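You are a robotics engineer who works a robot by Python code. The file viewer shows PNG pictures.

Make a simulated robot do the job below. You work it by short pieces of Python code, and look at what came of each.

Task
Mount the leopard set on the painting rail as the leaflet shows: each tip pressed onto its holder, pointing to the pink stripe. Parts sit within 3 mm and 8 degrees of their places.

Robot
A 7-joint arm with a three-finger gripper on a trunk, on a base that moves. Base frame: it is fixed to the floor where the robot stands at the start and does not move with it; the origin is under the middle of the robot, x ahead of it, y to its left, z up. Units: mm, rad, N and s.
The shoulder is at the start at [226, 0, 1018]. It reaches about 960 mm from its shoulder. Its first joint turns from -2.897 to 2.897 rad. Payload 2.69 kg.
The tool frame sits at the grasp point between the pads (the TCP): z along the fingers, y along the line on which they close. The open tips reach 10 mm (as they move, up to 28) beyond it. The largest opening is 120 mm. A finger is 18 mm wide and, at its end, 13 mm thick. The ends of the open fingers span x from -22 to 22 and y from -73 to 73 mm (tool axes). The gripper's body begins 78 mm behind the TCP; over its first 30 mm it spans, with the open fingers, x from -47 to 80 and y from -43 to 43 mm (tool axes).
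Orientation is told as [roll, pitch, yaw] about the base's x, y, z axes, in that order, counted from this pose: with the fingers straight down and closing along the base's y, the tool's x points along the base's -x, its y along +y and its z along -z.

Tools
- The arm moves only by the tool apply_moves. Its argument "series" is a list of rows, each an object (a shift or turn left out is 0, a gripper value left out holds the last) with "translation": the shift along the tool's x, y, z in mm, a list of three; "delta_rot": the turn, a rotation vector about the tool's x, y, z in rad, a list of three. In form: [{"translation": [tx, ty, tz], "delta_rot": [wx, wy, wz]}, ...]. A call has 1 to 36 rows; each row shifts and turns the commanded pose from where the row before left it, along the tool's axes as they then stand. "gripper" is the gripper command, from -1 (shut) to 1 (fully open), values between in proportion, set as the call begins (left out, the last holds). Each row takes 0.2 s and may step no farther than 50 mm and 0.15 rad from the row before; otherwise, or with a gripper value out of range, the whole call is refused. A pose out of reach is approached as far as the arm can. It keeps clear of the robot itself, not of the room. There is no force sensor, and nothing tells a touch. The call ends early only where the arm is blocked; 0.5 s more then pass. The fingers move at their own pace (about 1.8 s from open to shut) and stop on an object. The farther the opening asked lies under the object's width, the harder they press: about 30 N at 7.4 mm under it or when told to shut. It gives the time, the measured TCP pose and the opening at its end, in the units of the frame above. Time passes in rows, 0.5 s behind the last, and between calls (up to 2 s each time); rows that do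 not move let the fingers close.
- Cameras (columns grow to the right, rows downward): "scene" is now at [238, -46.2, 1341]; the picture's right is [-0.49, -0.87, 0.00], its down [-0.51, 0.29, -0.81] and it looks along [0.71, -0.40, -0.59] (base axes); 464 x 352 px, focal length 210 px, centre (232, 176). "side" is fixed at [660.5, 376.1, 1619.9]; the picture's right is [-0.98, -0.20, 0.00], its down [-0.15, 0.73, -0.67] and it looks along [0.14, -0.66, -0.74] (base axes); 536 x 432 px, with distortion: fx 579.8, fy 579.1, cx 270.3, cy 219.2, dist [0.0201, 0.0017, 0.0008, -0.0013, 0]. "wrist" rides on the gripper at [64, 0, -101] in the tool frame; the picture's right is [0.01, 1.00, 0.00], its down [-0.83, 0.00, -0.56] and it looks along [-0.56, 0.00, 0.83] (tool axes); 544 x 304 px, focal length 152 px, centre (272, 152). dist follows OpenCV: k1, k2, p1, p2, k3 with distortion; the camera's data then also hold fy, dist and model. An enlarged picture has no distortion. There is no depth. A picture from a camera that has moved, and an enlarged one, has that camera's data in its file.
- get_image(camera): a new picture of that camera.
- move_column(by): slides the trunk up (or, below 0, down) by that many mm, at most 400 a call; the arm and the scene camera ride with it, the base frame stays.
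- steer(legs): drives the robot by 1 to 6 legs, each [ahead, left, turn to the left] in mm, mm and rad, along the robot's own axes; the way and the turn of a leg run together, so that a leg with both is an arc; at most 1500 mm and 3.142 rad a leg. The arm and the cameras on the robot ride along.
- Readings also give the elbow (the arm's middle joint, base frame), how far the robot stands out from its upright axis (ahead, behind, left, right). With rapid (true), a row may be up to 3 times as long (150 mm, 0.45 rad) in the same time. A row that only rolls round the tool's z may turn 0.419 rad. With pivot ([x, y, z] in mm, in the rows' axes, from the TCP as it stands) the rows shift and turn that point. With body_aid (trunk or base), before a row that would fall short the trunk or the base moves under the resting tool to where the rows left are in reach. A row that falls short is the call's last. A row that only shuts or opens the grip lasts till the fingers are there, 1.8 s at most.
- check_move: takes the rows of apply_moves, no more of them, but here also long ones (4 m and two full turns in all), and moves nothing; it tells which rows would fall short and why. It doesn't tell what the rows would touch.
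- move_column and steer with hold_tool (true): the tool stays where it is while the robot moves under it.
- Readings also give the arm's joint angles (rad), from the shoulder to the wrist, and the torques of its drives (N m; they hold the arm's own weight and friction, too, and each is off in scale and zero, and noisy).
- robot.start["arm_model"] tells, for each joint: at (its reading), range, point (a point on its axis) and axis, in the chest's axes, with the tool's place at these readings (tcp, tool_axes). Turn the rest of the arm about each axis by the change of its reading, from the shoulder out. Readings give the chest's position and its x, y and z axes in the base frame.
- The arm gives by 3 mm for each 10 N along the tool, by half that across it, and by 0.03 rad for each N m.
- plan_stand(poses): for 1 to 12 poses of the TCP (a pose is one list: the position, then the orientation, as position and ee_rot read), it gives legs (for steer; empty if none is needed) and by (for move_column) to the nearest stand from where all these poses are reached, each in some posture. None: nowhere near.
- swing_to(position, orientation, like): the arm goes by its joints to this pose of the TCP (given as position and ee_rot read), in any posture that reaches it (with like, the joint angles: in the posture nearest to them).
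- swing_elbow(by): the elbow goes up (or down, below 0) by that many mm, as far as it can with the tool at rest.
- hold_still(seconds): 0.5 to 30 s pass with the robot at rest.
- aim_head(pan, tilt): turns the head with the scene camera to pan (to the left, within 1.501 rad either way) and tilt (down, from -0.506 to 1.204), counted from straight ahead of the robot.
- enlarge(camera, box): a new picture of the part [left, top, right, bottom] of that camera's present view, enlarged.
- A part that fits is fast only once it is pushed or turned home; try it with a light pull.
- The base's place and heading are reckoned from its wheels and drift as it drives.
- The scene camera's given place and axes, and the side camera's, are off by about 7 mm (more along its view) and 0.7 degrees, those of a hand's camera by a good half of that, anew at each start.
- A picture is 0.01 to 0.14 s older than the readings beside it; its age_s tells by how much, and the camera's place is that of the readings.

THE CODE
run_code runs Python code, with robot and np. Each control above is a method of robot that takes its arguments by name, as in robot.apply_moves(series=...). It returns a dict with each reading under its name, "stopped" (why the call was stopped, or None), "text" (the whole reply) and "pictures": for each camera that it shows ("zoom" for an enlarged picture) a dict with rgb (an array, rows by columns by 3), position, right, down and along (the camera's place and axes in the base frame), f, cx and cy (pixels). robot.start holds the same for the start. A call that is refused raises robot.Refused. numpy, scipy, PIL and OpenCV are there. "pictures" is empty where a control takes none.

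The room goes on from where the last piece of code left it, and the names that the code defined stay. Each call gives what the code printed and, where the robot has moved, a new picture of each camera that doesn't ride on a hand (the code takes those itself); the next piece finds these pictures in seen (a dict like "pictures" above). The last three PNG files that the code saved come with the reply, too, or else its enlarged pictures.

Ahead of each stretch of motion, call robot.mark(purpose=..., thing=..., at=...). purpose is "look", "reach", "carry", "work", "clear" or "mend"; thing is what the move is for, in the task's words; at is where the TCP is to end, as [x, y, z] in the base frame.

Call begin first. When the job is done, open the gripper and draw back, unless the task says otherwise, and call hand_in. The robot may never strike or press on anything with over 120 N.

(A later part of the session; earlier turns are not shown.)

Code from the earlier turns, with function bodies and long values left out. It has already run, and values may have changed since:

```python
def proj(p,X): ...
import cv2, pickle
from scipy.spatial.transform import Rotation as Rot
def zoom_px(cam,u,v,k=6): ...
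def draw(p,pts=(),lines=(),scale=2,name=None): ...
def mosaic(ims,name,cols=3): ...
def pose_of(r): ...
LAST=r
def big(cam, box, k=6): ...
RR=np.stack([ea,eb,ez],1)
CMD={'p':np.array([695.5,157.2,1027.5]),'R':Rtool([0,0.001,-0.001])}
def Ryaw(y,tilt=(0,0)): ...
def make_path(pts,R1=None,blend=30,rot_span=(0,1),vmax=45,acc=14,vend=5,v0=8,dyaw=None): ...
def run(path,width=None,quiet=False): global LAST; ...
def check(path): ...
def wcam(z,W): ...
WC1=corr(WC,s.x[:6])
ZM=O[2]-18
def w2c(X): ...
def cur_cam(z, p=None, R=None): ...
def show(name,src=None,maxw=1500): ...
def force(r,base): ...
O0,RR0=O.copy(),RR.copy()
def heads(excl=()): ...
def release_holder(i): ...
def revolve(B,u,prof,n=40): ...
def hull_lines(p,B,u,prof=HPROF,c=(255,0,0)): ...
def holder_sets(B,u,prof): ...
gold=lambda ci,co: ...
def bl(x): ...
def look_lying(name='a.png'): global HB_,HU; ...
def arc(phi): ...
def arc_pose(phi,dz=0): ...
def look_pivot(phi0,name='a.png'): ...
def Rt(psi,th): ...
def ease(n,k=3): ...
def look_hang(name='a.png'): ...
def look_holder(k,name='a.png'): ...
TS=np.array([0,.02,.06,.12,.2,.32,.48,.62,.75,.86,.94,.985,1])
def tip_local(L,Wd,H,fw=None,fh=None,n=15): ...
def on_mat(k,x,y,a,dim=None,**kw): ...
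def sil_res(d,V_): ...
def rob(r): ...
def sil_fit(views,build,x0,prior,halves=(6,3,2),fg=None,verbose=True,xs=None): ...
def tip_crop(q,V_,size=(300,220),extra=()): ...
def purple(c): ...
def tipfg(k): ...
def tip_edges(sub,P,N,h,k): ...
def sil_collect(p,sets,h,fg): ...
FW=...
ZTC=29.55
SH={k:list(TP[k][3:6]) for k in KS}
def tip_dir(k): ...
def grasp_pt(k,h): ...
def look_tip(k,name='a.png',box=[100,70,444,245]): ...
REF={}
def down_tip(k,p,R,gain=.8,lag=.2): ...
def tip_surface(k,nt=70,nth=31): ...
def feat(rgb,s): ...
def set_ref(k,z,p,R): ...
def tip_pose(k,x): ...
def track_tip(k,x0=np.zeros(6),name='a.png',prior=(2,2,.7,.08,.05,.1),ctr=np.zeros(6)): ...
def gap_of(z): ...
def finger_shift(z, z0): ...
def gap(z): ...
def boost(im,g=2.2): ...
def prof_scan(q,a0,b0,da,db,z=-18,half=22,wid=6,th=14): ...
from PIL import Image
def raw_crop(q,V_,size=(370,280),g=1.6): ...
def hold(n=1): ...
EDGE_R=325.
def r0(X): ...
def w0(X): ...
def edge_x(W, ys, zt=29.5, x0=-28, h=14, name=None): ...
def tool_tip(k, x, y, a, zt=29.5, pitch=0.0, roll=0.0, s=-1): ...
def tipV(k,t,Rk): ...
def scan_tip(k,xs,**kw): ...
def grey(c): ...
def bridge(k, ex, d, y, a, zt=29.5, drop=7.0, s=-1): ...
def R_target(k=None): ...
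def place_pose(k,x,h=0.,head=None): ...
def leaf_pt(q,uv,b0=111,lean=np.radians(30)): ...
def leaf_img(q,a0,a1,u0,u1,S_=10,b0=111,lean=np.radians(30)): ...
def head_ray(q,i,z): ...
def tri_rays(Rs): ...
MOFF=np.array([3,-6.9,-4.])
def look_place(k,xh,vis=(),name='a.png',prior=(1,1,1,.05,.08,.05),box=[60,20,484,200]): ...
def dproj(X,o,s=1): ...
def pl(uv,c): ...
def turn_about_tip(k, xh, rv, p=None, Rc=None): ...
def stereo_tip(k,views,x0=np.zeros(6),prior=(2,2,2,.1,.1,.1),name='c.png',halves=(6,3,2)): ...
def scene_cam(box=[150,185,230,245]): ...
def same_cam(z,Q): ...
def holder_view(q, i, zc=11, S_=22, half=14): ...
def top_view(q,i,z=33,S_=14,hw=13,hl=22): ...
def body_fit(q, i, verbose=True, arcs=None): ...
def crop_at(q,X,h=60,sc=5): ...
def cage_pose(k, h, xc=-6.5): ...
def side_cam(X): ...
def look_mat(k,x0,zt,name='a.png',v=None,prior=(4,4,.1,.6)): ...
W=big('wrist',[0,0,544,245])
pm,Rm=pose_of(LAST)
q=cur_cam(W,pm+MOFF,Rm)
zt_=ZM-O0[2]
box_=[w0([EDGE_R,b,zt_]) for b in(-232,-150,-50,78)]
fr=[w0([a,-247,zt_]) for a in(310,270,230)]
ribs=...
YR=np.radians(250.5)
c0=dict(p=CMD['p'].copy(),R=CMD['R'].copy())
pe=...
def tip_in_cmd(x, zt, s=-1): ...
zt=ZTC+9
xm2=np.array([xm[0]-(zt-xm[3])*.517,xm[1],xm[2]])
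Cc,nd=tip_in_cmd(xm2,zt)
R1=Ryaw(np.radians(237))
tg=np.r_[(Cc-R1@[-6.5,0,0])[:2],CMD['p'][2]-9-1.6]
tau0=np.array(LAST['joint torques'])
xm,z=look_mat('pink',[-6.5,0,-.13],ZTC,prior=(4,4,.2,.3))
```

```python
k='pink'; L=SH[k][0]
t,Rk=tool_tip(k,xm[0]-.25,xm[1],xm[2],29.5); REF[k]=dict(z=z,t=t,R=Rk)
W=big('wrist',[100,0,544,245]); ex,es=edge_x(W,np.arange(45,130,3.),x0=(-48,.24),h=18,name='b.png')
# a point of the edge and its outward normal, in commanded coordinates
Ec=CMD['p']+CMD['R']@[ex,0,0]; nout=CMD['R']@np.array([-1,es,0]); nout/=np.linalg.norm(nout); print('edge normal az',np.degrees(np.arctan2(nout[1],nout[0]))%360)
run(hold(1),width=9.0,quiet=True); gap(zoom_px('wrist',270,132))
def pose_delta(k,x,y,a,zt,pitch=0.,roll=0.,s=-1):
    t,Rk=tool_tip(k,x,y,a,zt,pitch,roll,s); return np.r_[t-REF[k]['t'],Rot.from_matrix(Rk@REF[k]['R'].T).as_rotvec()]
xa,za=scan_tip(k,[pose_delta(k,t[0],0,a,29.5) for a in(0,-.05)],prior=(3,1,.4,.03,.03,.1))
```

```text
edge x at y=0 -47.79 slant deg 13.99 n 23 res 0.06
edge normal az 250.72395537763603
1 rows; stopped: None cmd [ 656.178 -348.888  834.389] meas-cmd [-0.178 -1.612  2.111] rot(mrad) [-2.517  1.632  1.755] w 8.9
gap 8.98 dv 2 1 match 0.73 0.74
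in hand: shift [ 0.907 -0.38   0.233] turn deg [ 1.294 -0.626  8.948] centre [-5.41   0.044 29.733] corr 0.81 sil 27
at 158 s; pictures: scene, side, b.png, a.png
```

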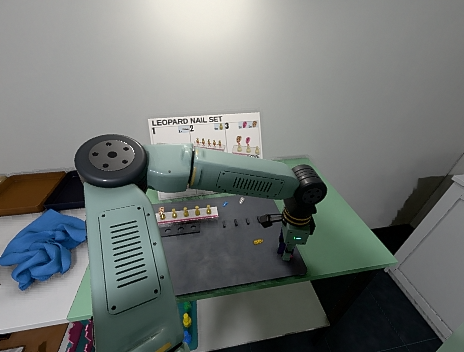

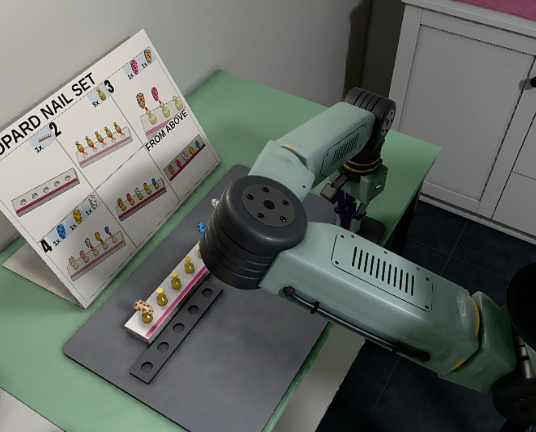

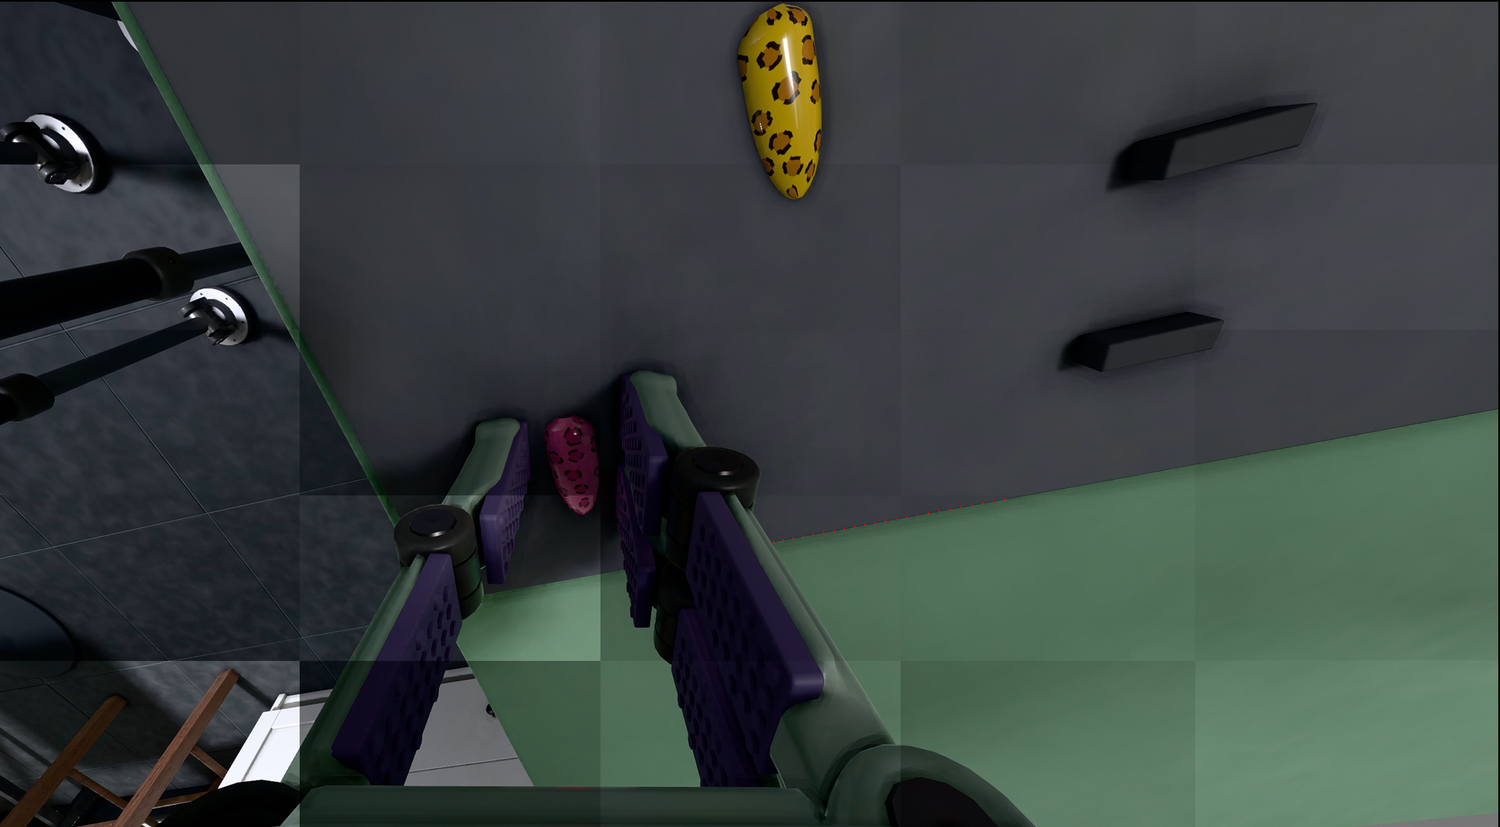

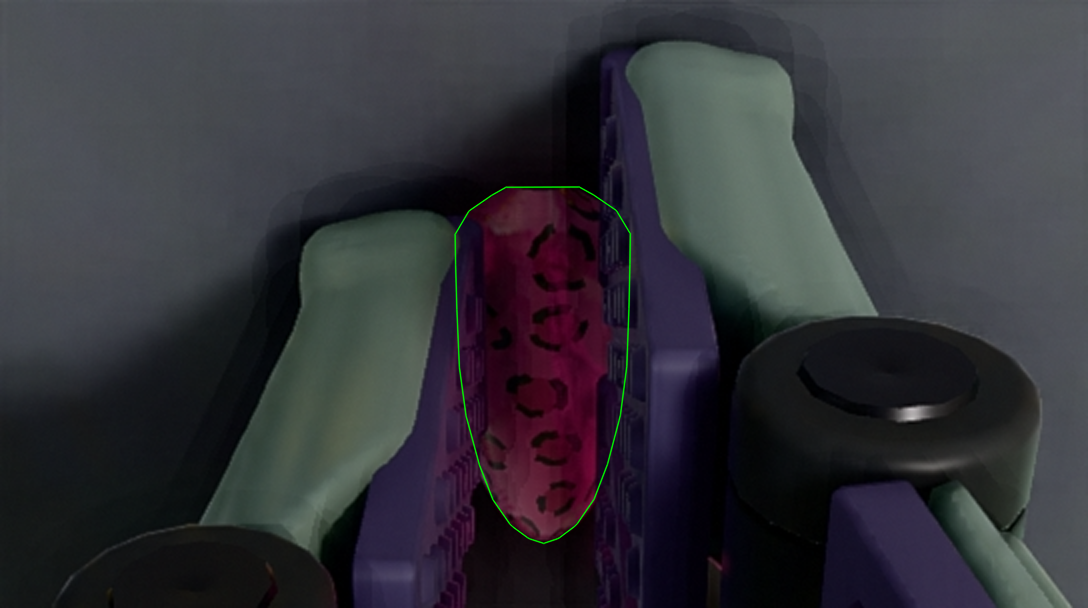

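```python
def edge_target(R1,ex_want,along=0.):
    # commanded place at which the edge crosses the tool's x axis at ex_want
    p_=CMD['p'].copy(); q_=p_+R1@[ex_want,0,0]; tang=np.cross([0,0,1.],nout)
    return p_+nout*((Ec-q_)@nout)+tang*along
R1=Ryaw(np.radians(231)); xc=tip_pose(k,xa)[0][0]
tg=edge_target(R1,xc+L/2-7.5,along=-6)+[0,0,-.8]; print(tg-CMD['p'])
robot.mark(purpose='carry',thing='pink tip',at=[float(v) for v in tg])
first=CMD['p']+(tg-CMD['p'])*.04; first[2]=tg[2]
run(make_path([first,tg],R1,blend=1,vmax=8,acc=2,v0=1.6,vend=1.5,rot_span=(0,.6)))
gap(zoom_px('wrist',270,132))
xb,zb=scan_tip(k,[xa+[d,0,0,0,0,0] for d in(0,3,6,10)],prior=(5,1,.6,.04,.06,.1))
W=big('wrist',[100,0,544,245]); ex,es=edge_x(W,np.arange(40,110,3.),x0=(3,.35),name='b.png')
t,Rk=tip_pose(k,xb); print('rear on mat',(t+Rk@[-.5*L,0,0])[0]-ex)
```

```text
[-21.953 -44.597  -0.8  ]
10 rows; stopped: None cmd [ 634.225 -393.485  833.589] meas-cmd [ 0.675 -0.915  2.611] rot(mrad) [-3.005 -5.288 -2.528] w 8.2
  q [0.075, 1.95, 1.677, 1.993, 1.264, 1.328, -2.901] tau [0.15, 15.45, -6.58, -1.73, 0.06, -0.62, 0.0] chest [321.2, 0.0, 1017.7]
gap 8.02 dv 3 2 match 0.65 0.71
in hand: shift [ 1.58  -0.284  1.532] turn deg [ 0.452 -1.863  8.619] centre [-4.737  0.141 31.032] corr 0.8 sil 43
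edge x at y=0 2.07 slant deg 21.07 n 24 res 0.05
rear on mat 9.200665537098555
at 161 s; pictures: scene, side, a.png, b.png
```

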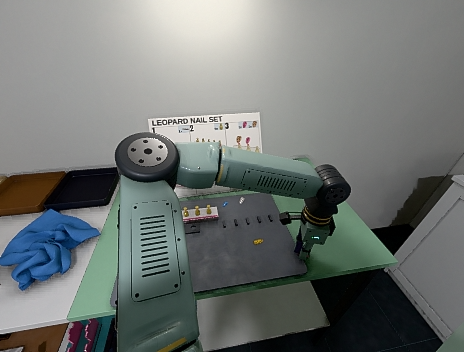

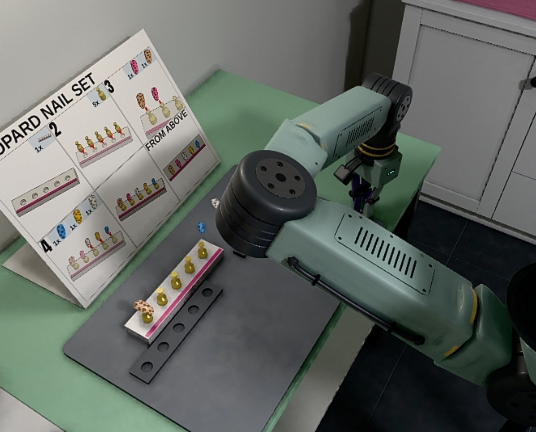

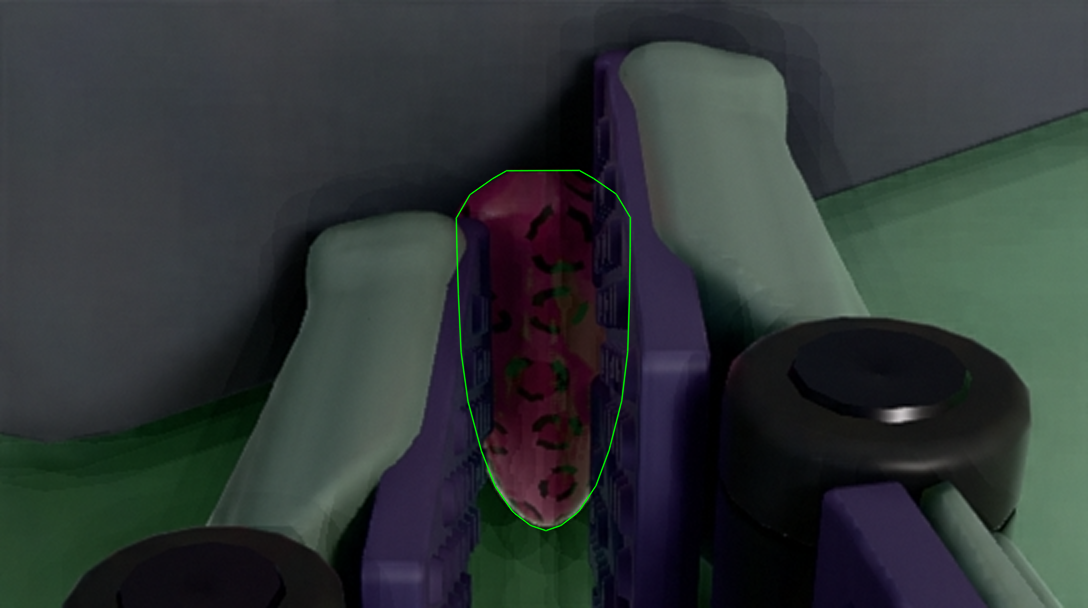

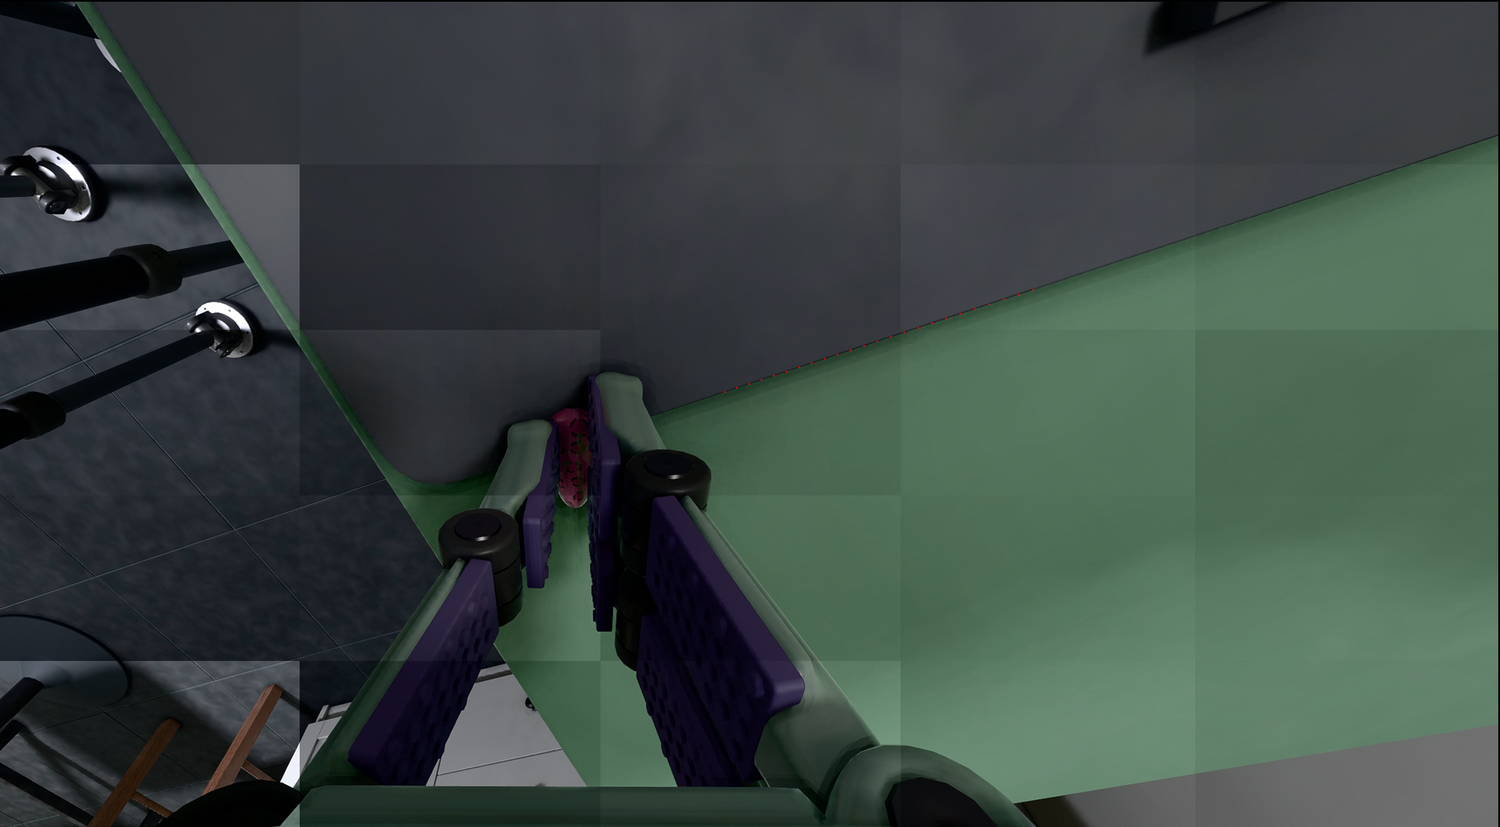

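```python
run(make_path([CMD['p']+CMD['R']@[-3.6,0,0]],vmax=2,acc=1,v0=1.2,vend=1),quiet=True)
xb,zb=scan_tip(k,[xb+[d,0,0,0,0,0] for d in(0,3)],prior=(5,1,.6,.04,.1,.1))
W=big('wrist',[100,0,544,245]); ex,es=edge_x(W,np.arange(40,110,3.),x0=(5,.38),zt=30.3)
t,Rk=tip_pose(k,xb); print('rear on mat',(t+Rk@[-.5*L,0,0])[0]-ex)
robot.mark(purpose='reach',thing='pink tip',at=[float(v) for v in CMD['p']+CMD['R']@[-(20.8-ex),0,6.5]])
run(hold(1)+make_path([CMD['p']+CMD['R']@[-(20.8-ex),0,-2.6]],vmax=6,acc=2.5,v0=2.5,vend=2),width=20.5)
W=big('wrist',[100,0,544,245]); ex,es=edge_x(W,np.arange(40,110,3.),x0=(21,.38),zt=29.9,name='b.png')
def bridge2(k,ex,es,d,y,a,zt,drop=8.,s=-1):
    # flat underside on the slanted mat edge and the nose on the table; d: length of the centre line beyond the edge
    L=SH[k][0]; e=np.array([es,1,0.]); e/=np.linalg.norm(e); n=s*np.array([1,-es,0.]); n/=np.linalg.norm(n)
    t,R0_=tool_tip(k,0,0,a,zt,s=s); th=np.arcsin(drop/((L-d)*(R0_[:,0]@n))); ax=np.cross(n,[0,0,1.]); Rk=Rot.from_rotvec(ax*th).as_matrix()@R0_
    return np.array([ex+es*y,y,zt])+Rk@[L/2-d,0,0],Rk
def fit_bridge(k,ex,es,zt,x0=(6,0,0),s=-1,v=122,name='a.png',prior=(2,2,.15,.5)):
    z=wcam(zoom_px('wrist',270,v),WC1)
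    x=sil_fit([z],lambda x:[tipV(k,*bridge2(k,ex,es,x[0],x[1],x[2],zt,x[3],s))],np.r_[x0,8.],prior,fg=k,halves=(16,8,4,3))
    t,Rk=bridge2(k,ex,es,*x[:3],zt,x[3],s); uv=proj(z,tipV(k,t,Rk)); h=cv2.convexHull(uv.astype(np.float32),returnPoints=False)[:,0]
    if name: z2=dict(z); z2['rgb']=boost(z['rgb'],1.5); draw(z2,lines=[(uv[np.r_[h,h[0]]],(0,255,255))],name=name)
    L,Wd,_=SH[k]
    for tt in (.12,.5,.62,.75): print(tt,[(t+Rk@[(tt-.5)*L,sg*np.interp(tt,TS,FW)*Wd/2,0]).round(1) for sg in(-1,1)])
    return x,t,Rk,z
xs,t,Rk,z=fit_bridge(k,ex,es,29.9,name='c.png')
```

```text
3 rows; stopped: None cmd [ 631.96  -396.283  833.589] meas-cmd [ 0.84  -1.817  2.511] rot(mrad) [-3.777 -4.662 -0.525] w 8.2
in hand: shift [ 1.422 -0.308  2.092] turn deg [ 1.239 -1.201  8.348] centre [-4.894  0.116 31.592] corr 0.81 sil 46
edge x at y=0 5.95 slant deg 21.05 n 24 res 0.04
rear on mat 5.161906451659689
6 rows; stopped: None cmd [ 622.615 -407.823  836.189] meas-cmd [ 2.585 -1.877 -0.589] rot(mrad) [ 1.113  2.96  -1.527] w 20.7
  q [0.127, 1.944, 1.684, 1.958, 1.257, 1.332, -2.916] tau [0.1, 17.82, -8.11, -2.26, -0.1, 0.18, 0.03] chest [321.4, -0.3, 1017.6]
edge x at y=0 20.71 slant deg 20.81 n 24 res 0.07
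sil n [160] med [1.15] x [ 4.429 -0.558  0.009  7.832] sd [0.038 0.049 0.003 0.079]
0.12 [array([21. , -7.3, 29. ]), array([21.1,  6.2, 30.5])]
0.5 [array([ 9.4, -7.5, 32.5]), array([ 9.4,  5.8, 33.9])]
0.62 [array([ 5.7, -7.2, 33.6]), array([ 5.8,  5.4, 35. ])]
0.75 [array([ 1.7, -6.5, 34.9]), array([ 1.8,  4.4, 36. ])]
at 164 s; pictures: scene, side, a.png, b.png, c.png
```

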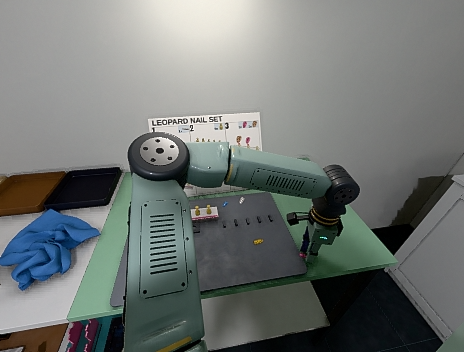

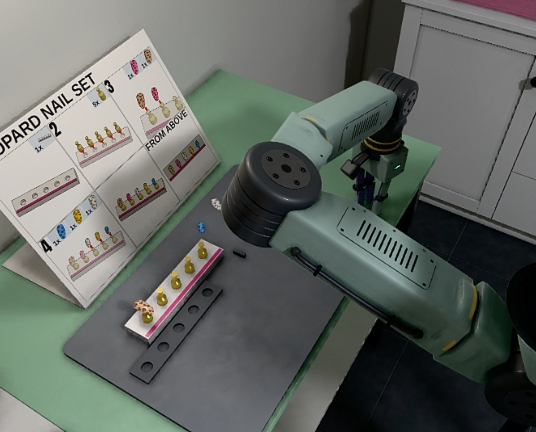

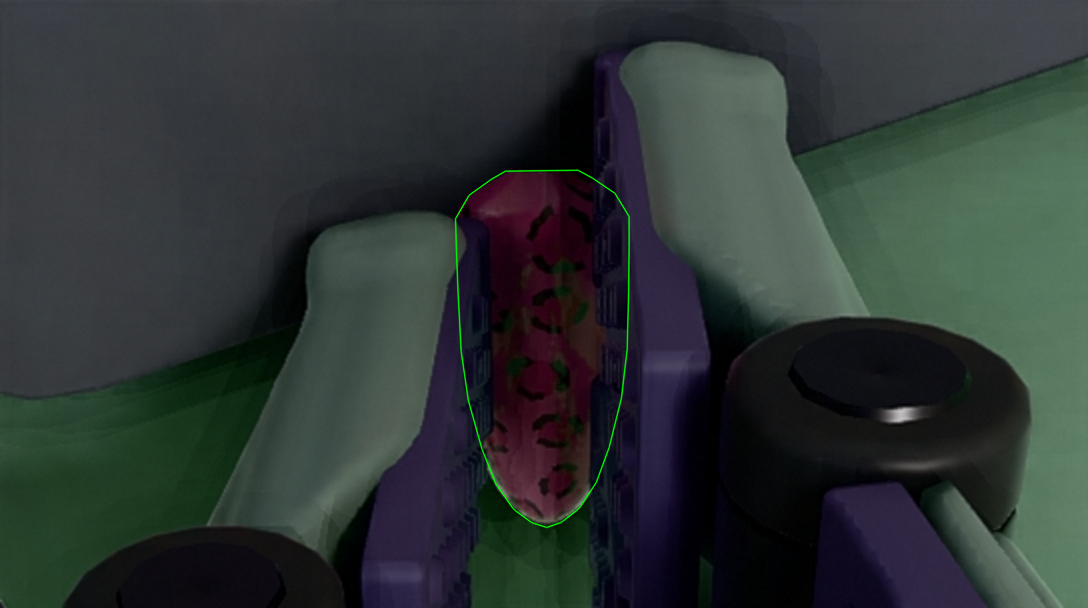

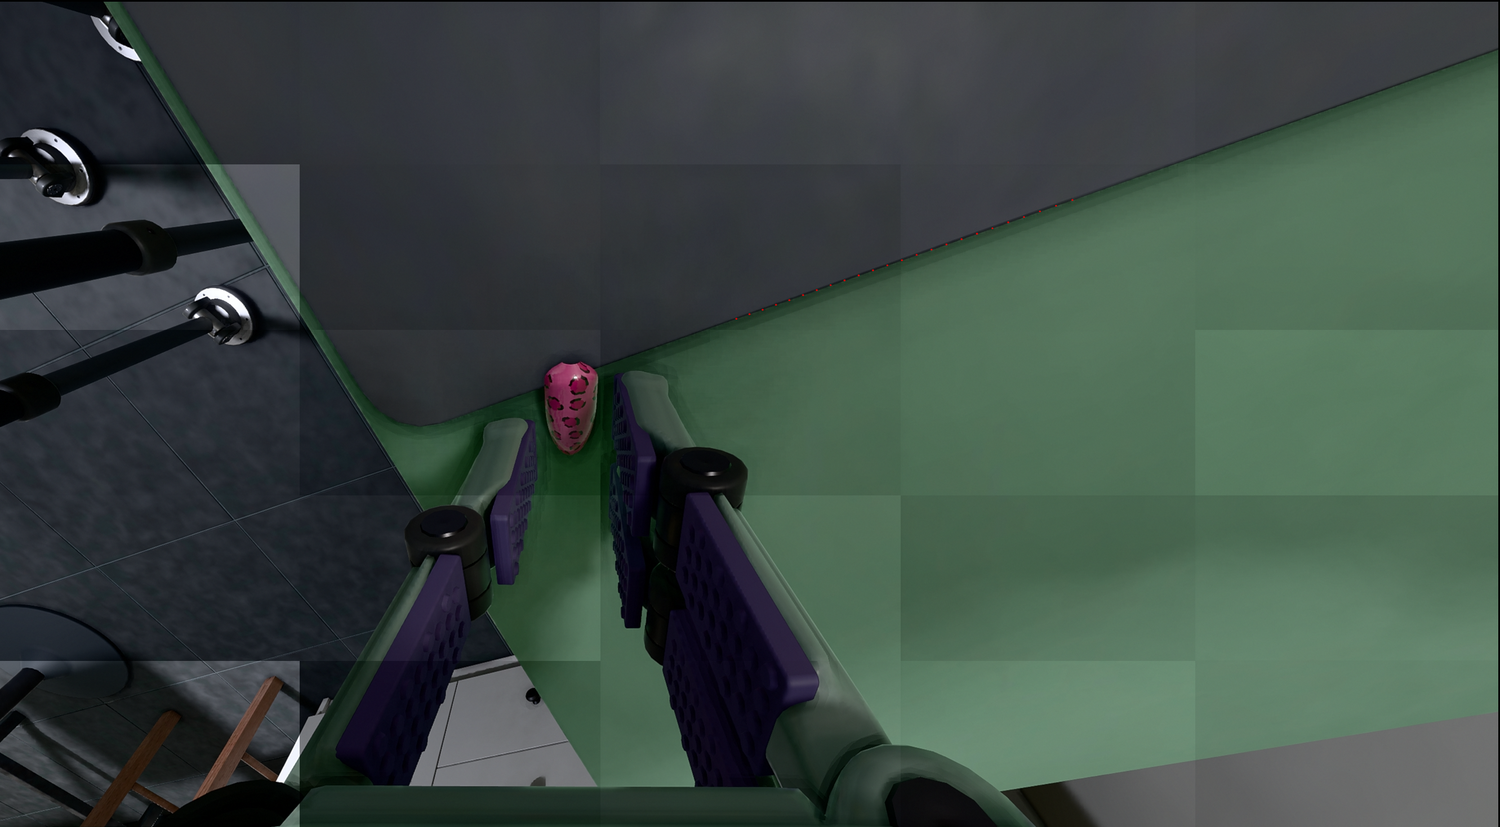

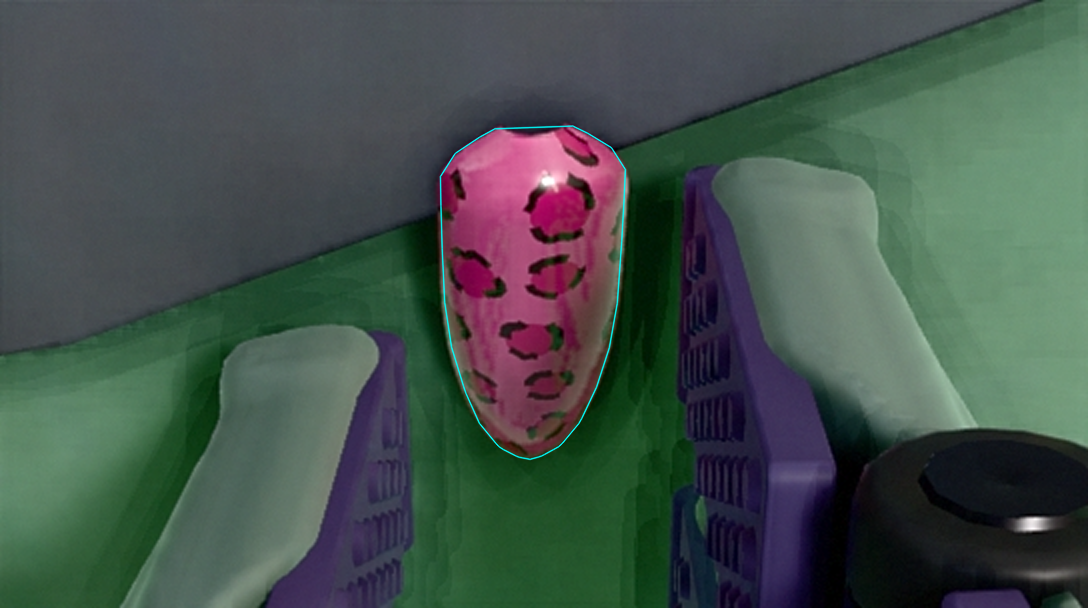

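```python
SH['pink'][1]=14.0
tau0=np.array(LAST['joint torques']); pb=pose_of(LAST)[0]
run(make_path([CMD['p']+CMD['R']@[.1,-.4,9.2]],vmax=3,acc=1.2,v0=1.5,vend=1),quiet=True)
print('F',force(LAST,tau0),'dz',pose_of(LAST)[0]-pb)
W=big('wrist',[100,0,544,245]); ex,es=edge_x(W,np.arange(40,110,3.),x0=(21,.38),zt=21.5)
xs,t,Rk,z=fit_bridge(k,ex,es,21.5,x0=(4.4,0,0),name='c.png')
if abs(t[1])<2 and ex>19.6:
    run(hold(1),width=10.8)
    z=wcam(zoom_px('wrist',270,122),WC1); Image.fromarray(boost(z['rgb'],1.6)).resize((1088,608),Image.LANCZOS).save('a.png'); gap(zoom_px('wrist',270,132))
```

```text
5 rows; stopped: None cmd [ 622.367 -407.493  826.989] meas-cmd [ 0.733 -1.907  0.411] rot(mrad) [ 0.63   0.777 -1.525] w 20.7
F [-0.089  0.098  0.945] dz [-2.1  0.3 -8.2]
edge x at y=0 20.66 slant deg 20.8 n 24 res 0.04
sil n [163] med [0.42] x [4.277 0.929 0.012 8.095] sd [0.035 0.031 0.002 0.069]
0.12 [array([21.4, -6. , 20.6]), array([21.4,  7.9, 22.1])]
0.5 [array([ 9.8, -6.2, 24.2]), array([ 9.8,  7.4, 25.7])]
0.62 [array([ 6.1, -6. , 25.3]), array([ 6.1,  7. , 26.8])]
0.75 [array([ 2.1, -5.2, 26.6]), array([ 2.2,  5.9, 27.9])]
1 rows; stopped: None cmd [ 622.367 -407.493  826.989] meas-cmd [ 0.633 -2.007  0.411] rot(mrad) [ 0.63   0.777 -1.525] w 13.2
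  q [0.133, 1.937, 1.7, 1.965, 1.271, 1.319, -2.927] tau [-0.24, 18.37, -8.3, -2.08, -0.01, 0.07, 0.0] chest [321.4, -0.2, 1017.6]
gap 12.95 dv 1 0 match 0.7 0.75
at 166 s; pictures: scene, side, c.png, a.png
```

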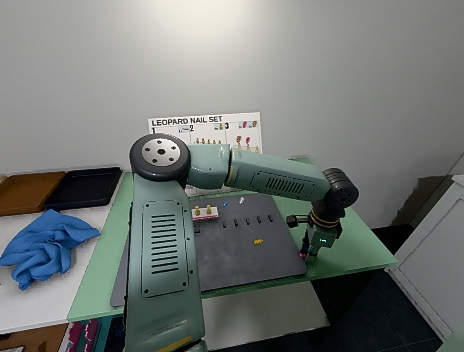

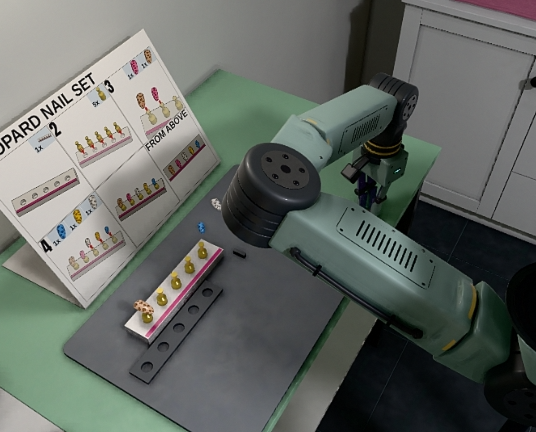

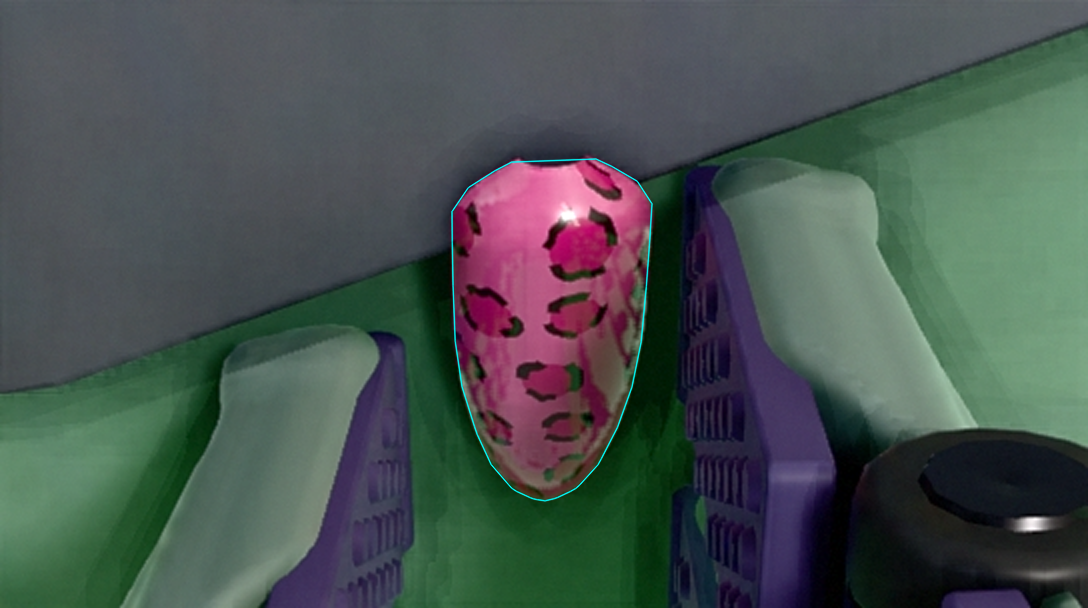

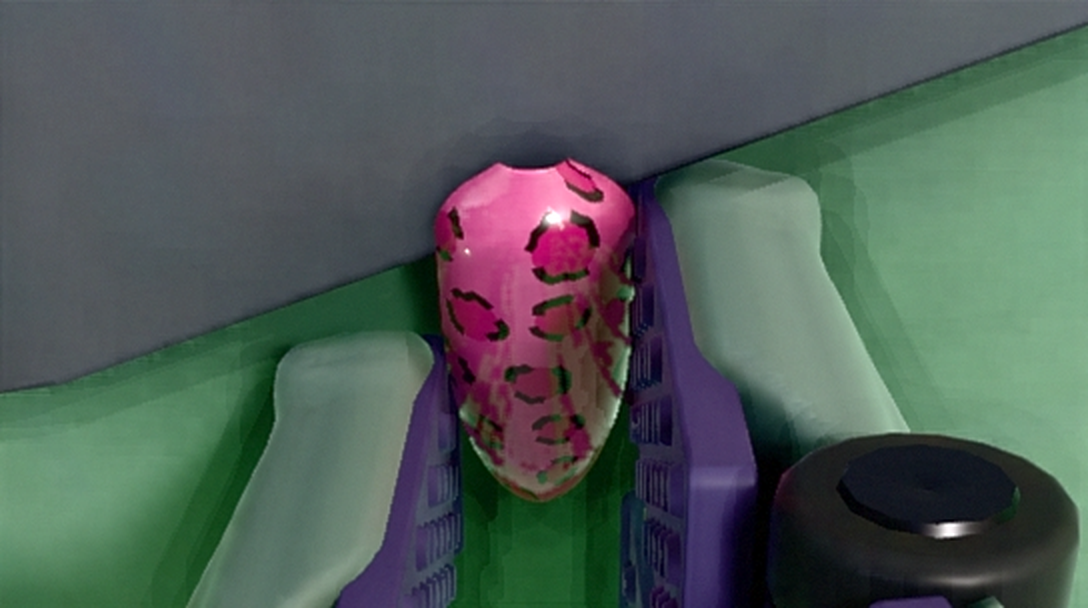

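```python
xs,t,Rk,z=fit_bridge(k,ex,es,21.5,x0=(4.4,0,0),name=None); ZU=122
REF[k]=dict(z=z,t=t,R=Rk); xh=np.zeros(6)
OFF=np.array([4.,-9.2,-3.6])
pw,Rw=place_pose(k,xh,8); tg=w2c(pw)
up=CMD['p']+CMD['R']@[-1,0,-14]; via=CMD['p']*.8+tg*.2; via[2]=tg[2]+5; via2=tg+RR@[15,-25,18]
path=make_path([up,via,via2,tg+[0,0,6],tg],Rw,blend=[8,50,25,4],vmax=48,acc=9,v0=4,vend=3,rot_span=(.05,.88))
print(check(path))
robot.mark(purpose='carry',thing='pink tip',at=[float(v) for v in tg-[0,0,8]])
run(path)
xh,e,re,Q,p,R,W=look_place(k,xh,box=[60,20,484,200])
```

```text
sil n [99] med [0.27] x [ 4.56  -0.327 -0.025  8.066] sd [0.035 0.031 0.003 0.067]
0.12 [array([21. , -7.2, 20.6]), array([21.5,  6.6, 22. ])]
0.5 [array([ 9.3, -7.1, 24.2]), array([ 9.9,  6.6, 25.5])]
0.62 [array([ 5.7, -6.6, 25.4]), array([ 6.2,  6.3, 26.6])]
0.75 [array([ 1.7, -5.7, 26.7]), array([ 2.2,  5.4, 27.8])]
every row is in reach
17 rows; stopped: None cmd [ 936.011 -108.257  890.098] meas-cmd [ 0.389 -1.143 -0.098] rot(mrad) [ 0.477 -0.638  2.086] w 13.2
  q [-0.501, 1.775, 1.576, 1.351, 1.133, 1.819, -0.525] tau [-0.54, 24.88, -8.54, -0.62, -0.31, 0.34, -0.07] chest [321.8, -1.0, 1020.0]
pnp n 233 inl 229 med 0.21 c [ 0.354 -1.862  0.902] [-1.034 -5.919 -8.01 ] sd [0.254 0.397 0.263] [1.395 1.888 0.9  ]
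tool [ 940.42 -117.54  886.35] minus cmd [ 4.41 -9.28 -3.74] minus meas [ 4.02 -8.14 -3.65]
in hand: shift [-0.203  0.02   0.466] turn deg [ 0.306 -0.477 -0.185] centre [ 9.396 -0.198 25.329] corr 0.72 sil 59
>> tip minus seat (a,b,z) [-0.04  0.24  7.48] rot err deg [-0.11  0.45 -0.3 ]
at 170 s; pictures: scene, side, a.png
```

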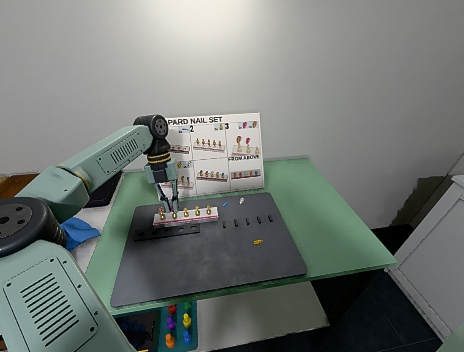

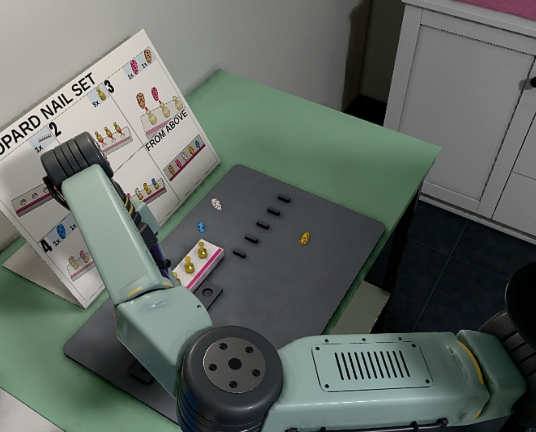

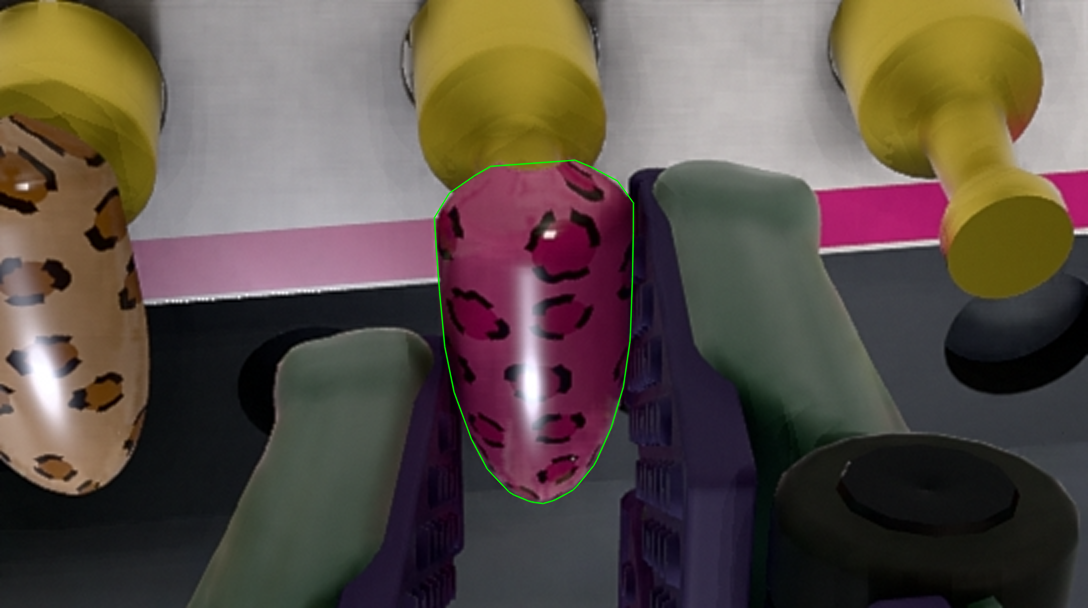

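```python
pn,Rn=turn_about_tip(k,xh,[0,0,np.radians(3)-re[2]])
tg=pn+RR@[1.0-e[0],-.5-e[1],.8-e[2]]
run(make_path([tg],Rn,vmax=3,acc=1.2,v0=2,vend=1),quiet=True); tauP=np.array(LAST['joint torques'])
xh,e,re,Q,p,R,W=look_place(k,xh,prior=(1,1,.3,.03,.05,.05)); zA_=same_cam(zoom_px('wrist',270,112),Q); Qs=scene_cam()
t,Rk=tip_pose(k,xh); Cw=p+R@t; ray_=(Cw-Q['position']); ims=[]
for dz in (0,1.2): ims.append(boost(tip_crop(Qs,tipV(k,Cw+ray_*dz/ray_[2],R@Rk),size=(400,500)),1.5))
mosaic(ims,'c.png',2)
```

```text
4 rows; stopped: None cmd [ 934.794 -109.026  883.417] meas-cmd [ 1.406 -1.374  0.683] rot(mrad) [ 3.229 -1.532 -7.405] w 13.2
pnp n 230 inl 220 med 0.25 c [-0.035  0.323  0.338] [-3.147 -2.107 -2.533] sd [0.275 0.374 0.304] [1.289 2.211 0.916]
tool [ 939.38 -117.    880.18] minus cmd [ 4.59 -7.97 -3.23] minus meas [ 3.18 -6.6  -3.92]
in hand: shift [-0.218  0.025  0.503] turn deg [ 0.173 -0.579 -0.099] centre [ 9.382 -0.194 25.366] corr 0.73 sil 52
>> tip minus seat (a,b,z) [-0.27 -0.88  1.28] rot err deg [-0.39  0.26  2.72]
pnp n 428 inl 428 med 0.08 c [1.143 3.261 0.637] [-3.647  2.296 -6.485] sd [0.837 1.151 0.918] [1.264 1.638 1.064]
at 171 s; pictures: scene, side, a.png, c.png
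```

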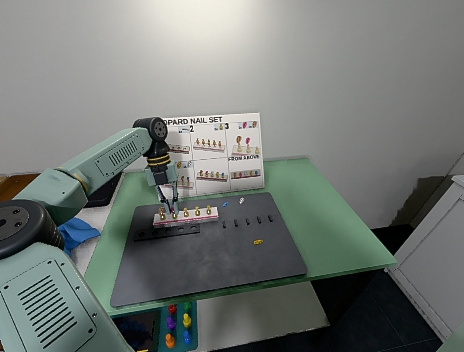

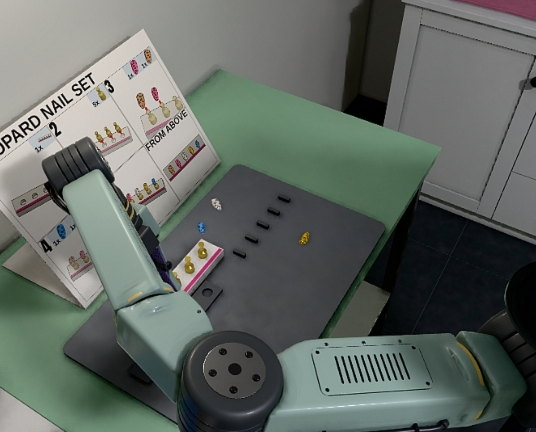

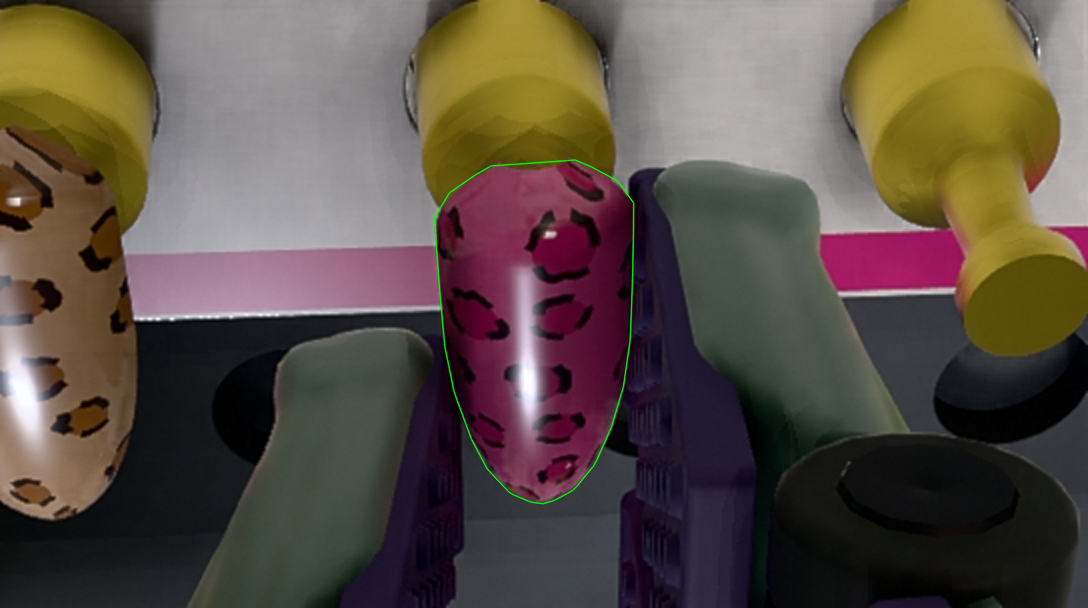

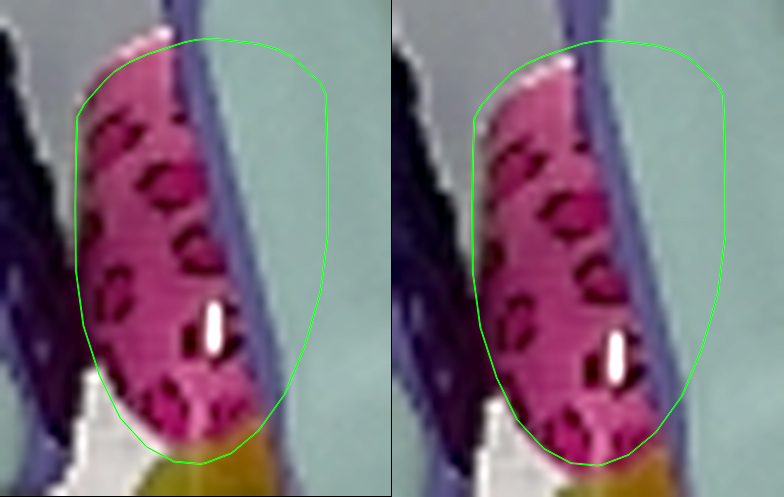

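```python
c1=CMD['p']+RR@[1.1,.2,0]; zc=c1[2]-2.0
robot.mark(purpose='work',thing='pink tip',at=[float(c1[0]),float(c1[1]),float(zc-7)])
pz=np.r_[c1[:2],zc-7.]
run(make_path([c1+[0,0,-.8],pz],blend=.6,vmax=1.8,acc=.5,v0=1,vend=.8)+[(pz,CMD['R'].copy())],width=7.4,quiet=True)
print('F',force(LAST,tauP)); xh,eP,reP,Q,p,R,W=look_place(k,xh,prior=(1,1,.3,.03,.05,.05)); zP_=same_cam(zoom_px('wrist',270,112),Q)
body_fit(zA_,2); body_fit(zP_,2)
```

```text
8 rows; stopped: None cmd [ 934.616 -110.13   874.417] meas-cmd [ 1.484 -1.97   6.783] rot(mrad) [-6.53  -3.512 -2.8  ] w 13.2
F [ -0.86   -0.553 -12.679]
pnp n 231 inl 228 med 0.27 c [-0.784 -0.405  1.153] [-3.964 -5.461 -4.915] sd [0.244 0.376 0.276] [1.308 1.974 0.932]
tool [ 938.85 -119.28  877.79] minus cmd [ 4.23 -9.15  3.37] minus meas [ 2.75 -7.18 -3.41]
in hand: shift [-0.65   0.163  0.425] turn deg [ 3.177 -0.709 -2.059] centre [ 8.95  -0.055 25.288] corr 0.74 sil 42
>> tip minus seat (a,b,z) [ 2.41 -0.78 -0.87] rot err deg [-0.2   3.21  3.83]
2 across dir (a,b) [-0.99 -0.14] centre [-0.18 -0.17 -0.17 -0.21 -0.21 -0.22 -0.22 -0.19] dia 15.38
2 across dir (a,b) [-0.99 -0.12] centre [-0.8  -0.84 -0.94 -1.01 -1.06 -1.05 -1.04 -1.  ] dia 15.17
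at 173 s; pictures: scene, side, a.png
```

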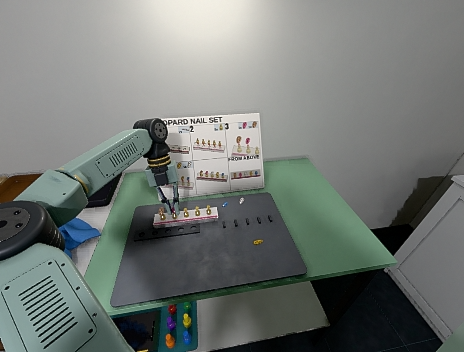

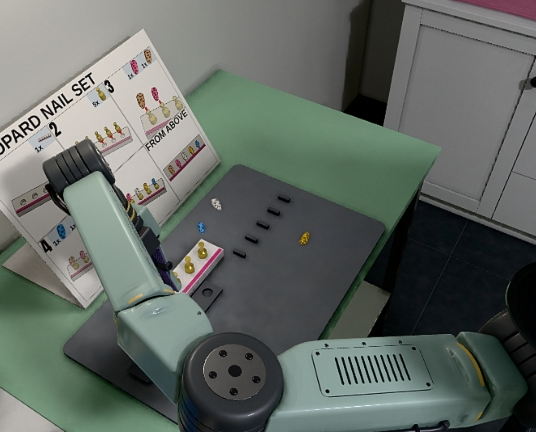

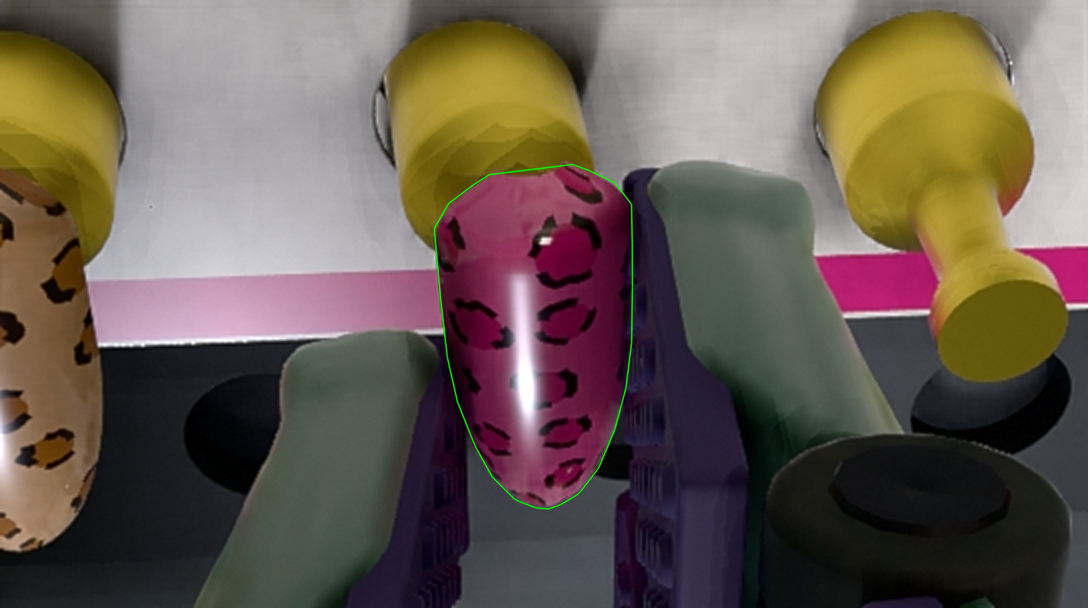

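```python
run(make_path([CMD['p']+RR@[-1.0,0,5.0]],vmax=2,acc=.7,v0=1.4,vend=.8),quiet=True)
print('F',force(LAST,tauP)); xh,eP,reP,Q,p,R,W=look_place(k,xh,name=None,prior=(1,1,.3,.05,.05,.05)); zP2=same_cam(zoom_px('wrist',270,112),Q); body_fit(zP2,2)
robot.mark(purpose='clear',thing='pink tip',at=[float(v) for v in CMD['p']+[0,0,30]])
run(hold(2),width=19.5,quiet=True)
xr,eR,reR,Q,p,R,W=look_place(k,xh+[.4,0,-2,0,0,0],prior=(2,2,1.5,.08,.06,.08)); zR_=same_cam(zoom_px('wrist',270,112),Q); body_fit(zR_,2)
print('change on release',eR-eP,np.degrees(reR-reP))
```

```text
4 rows; stopped: None cmd [ 934.949 -109.187  879.417] meas-cmd [-0.049 -2.813  2.383] rot(mrad) [-8.611 -0.687 -4.926] w 13.2
F [-0.437  1.391 -3.525]
pnp n 228 inl 222 med 0.27 c [ 0.515 -0.081  0.732] [-1.617 -6.183 -3.736] sd [0.244 0.386 0.279] [1.356 1.977 0.942]
tool [ 938.98 -118.77  877.95] minus cmd [ 4.03 -9.59 -1.47] minus meas [ 4.08 -6.77 -3.85]
in hand: shift [-0.645  0.133  0.381] turn deg [ 3.965 -0.681 -2.401] centre [ 8.955 -0.085 25.244] corr 0.73 sil 44
>> tip minus seat (a,b,z) [ 1.87 -0.87 -0.68] rot err deg [-0.32  4.04  3.88]
2 across dir (a,b) [-0.99 -0.13] centre [-0.62 -0.62 -0.69 -0.75 -0.8  -0.78 -0.77 -0.74] dia 15.09
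2 rows; stopped: None cmd [ 934.949 -109.187  879.417] meas-cmd [ 2.251 -1.613  0.383] rot(mrad) [ 0.882  3.485 -3.241] w 19.6
pnp n 228 inl 210 med 0.24 c [-1.054  0.105  0.215] [-5.097 -3.047 -3.931] sd [0.247 0.363 0.287] [1.262 2.073 0.903]
tool [ 939.47 -117.64  875.64] minus cmd [ 4.52 -8.45 -3.78] minus meas [ 2.27 -6.84 -4.16]
in hand: shift [-0.464  0.355 -2.547] turn deg [ 0.371 -0.199 -1.59 ] centre [ 9.136  0.136 22.316] corr 0.75 sil 107
>> tip minus seat (a,b,z) [ 0.42  0.   -0.26] rot err deg [-0.31  0.58  4.27]
2 across dir (a,b) [-0.99 -0.14] centre [-0.18 -0.19 -0.17 -0.19 -0.19 -0.2  -0.19 -0.18] dia 15.24
change on release [-1.447  0.876  0.421] [ 0.003 -3.463  0.394]
at 175 s; pictures: scene, side, a.png
```

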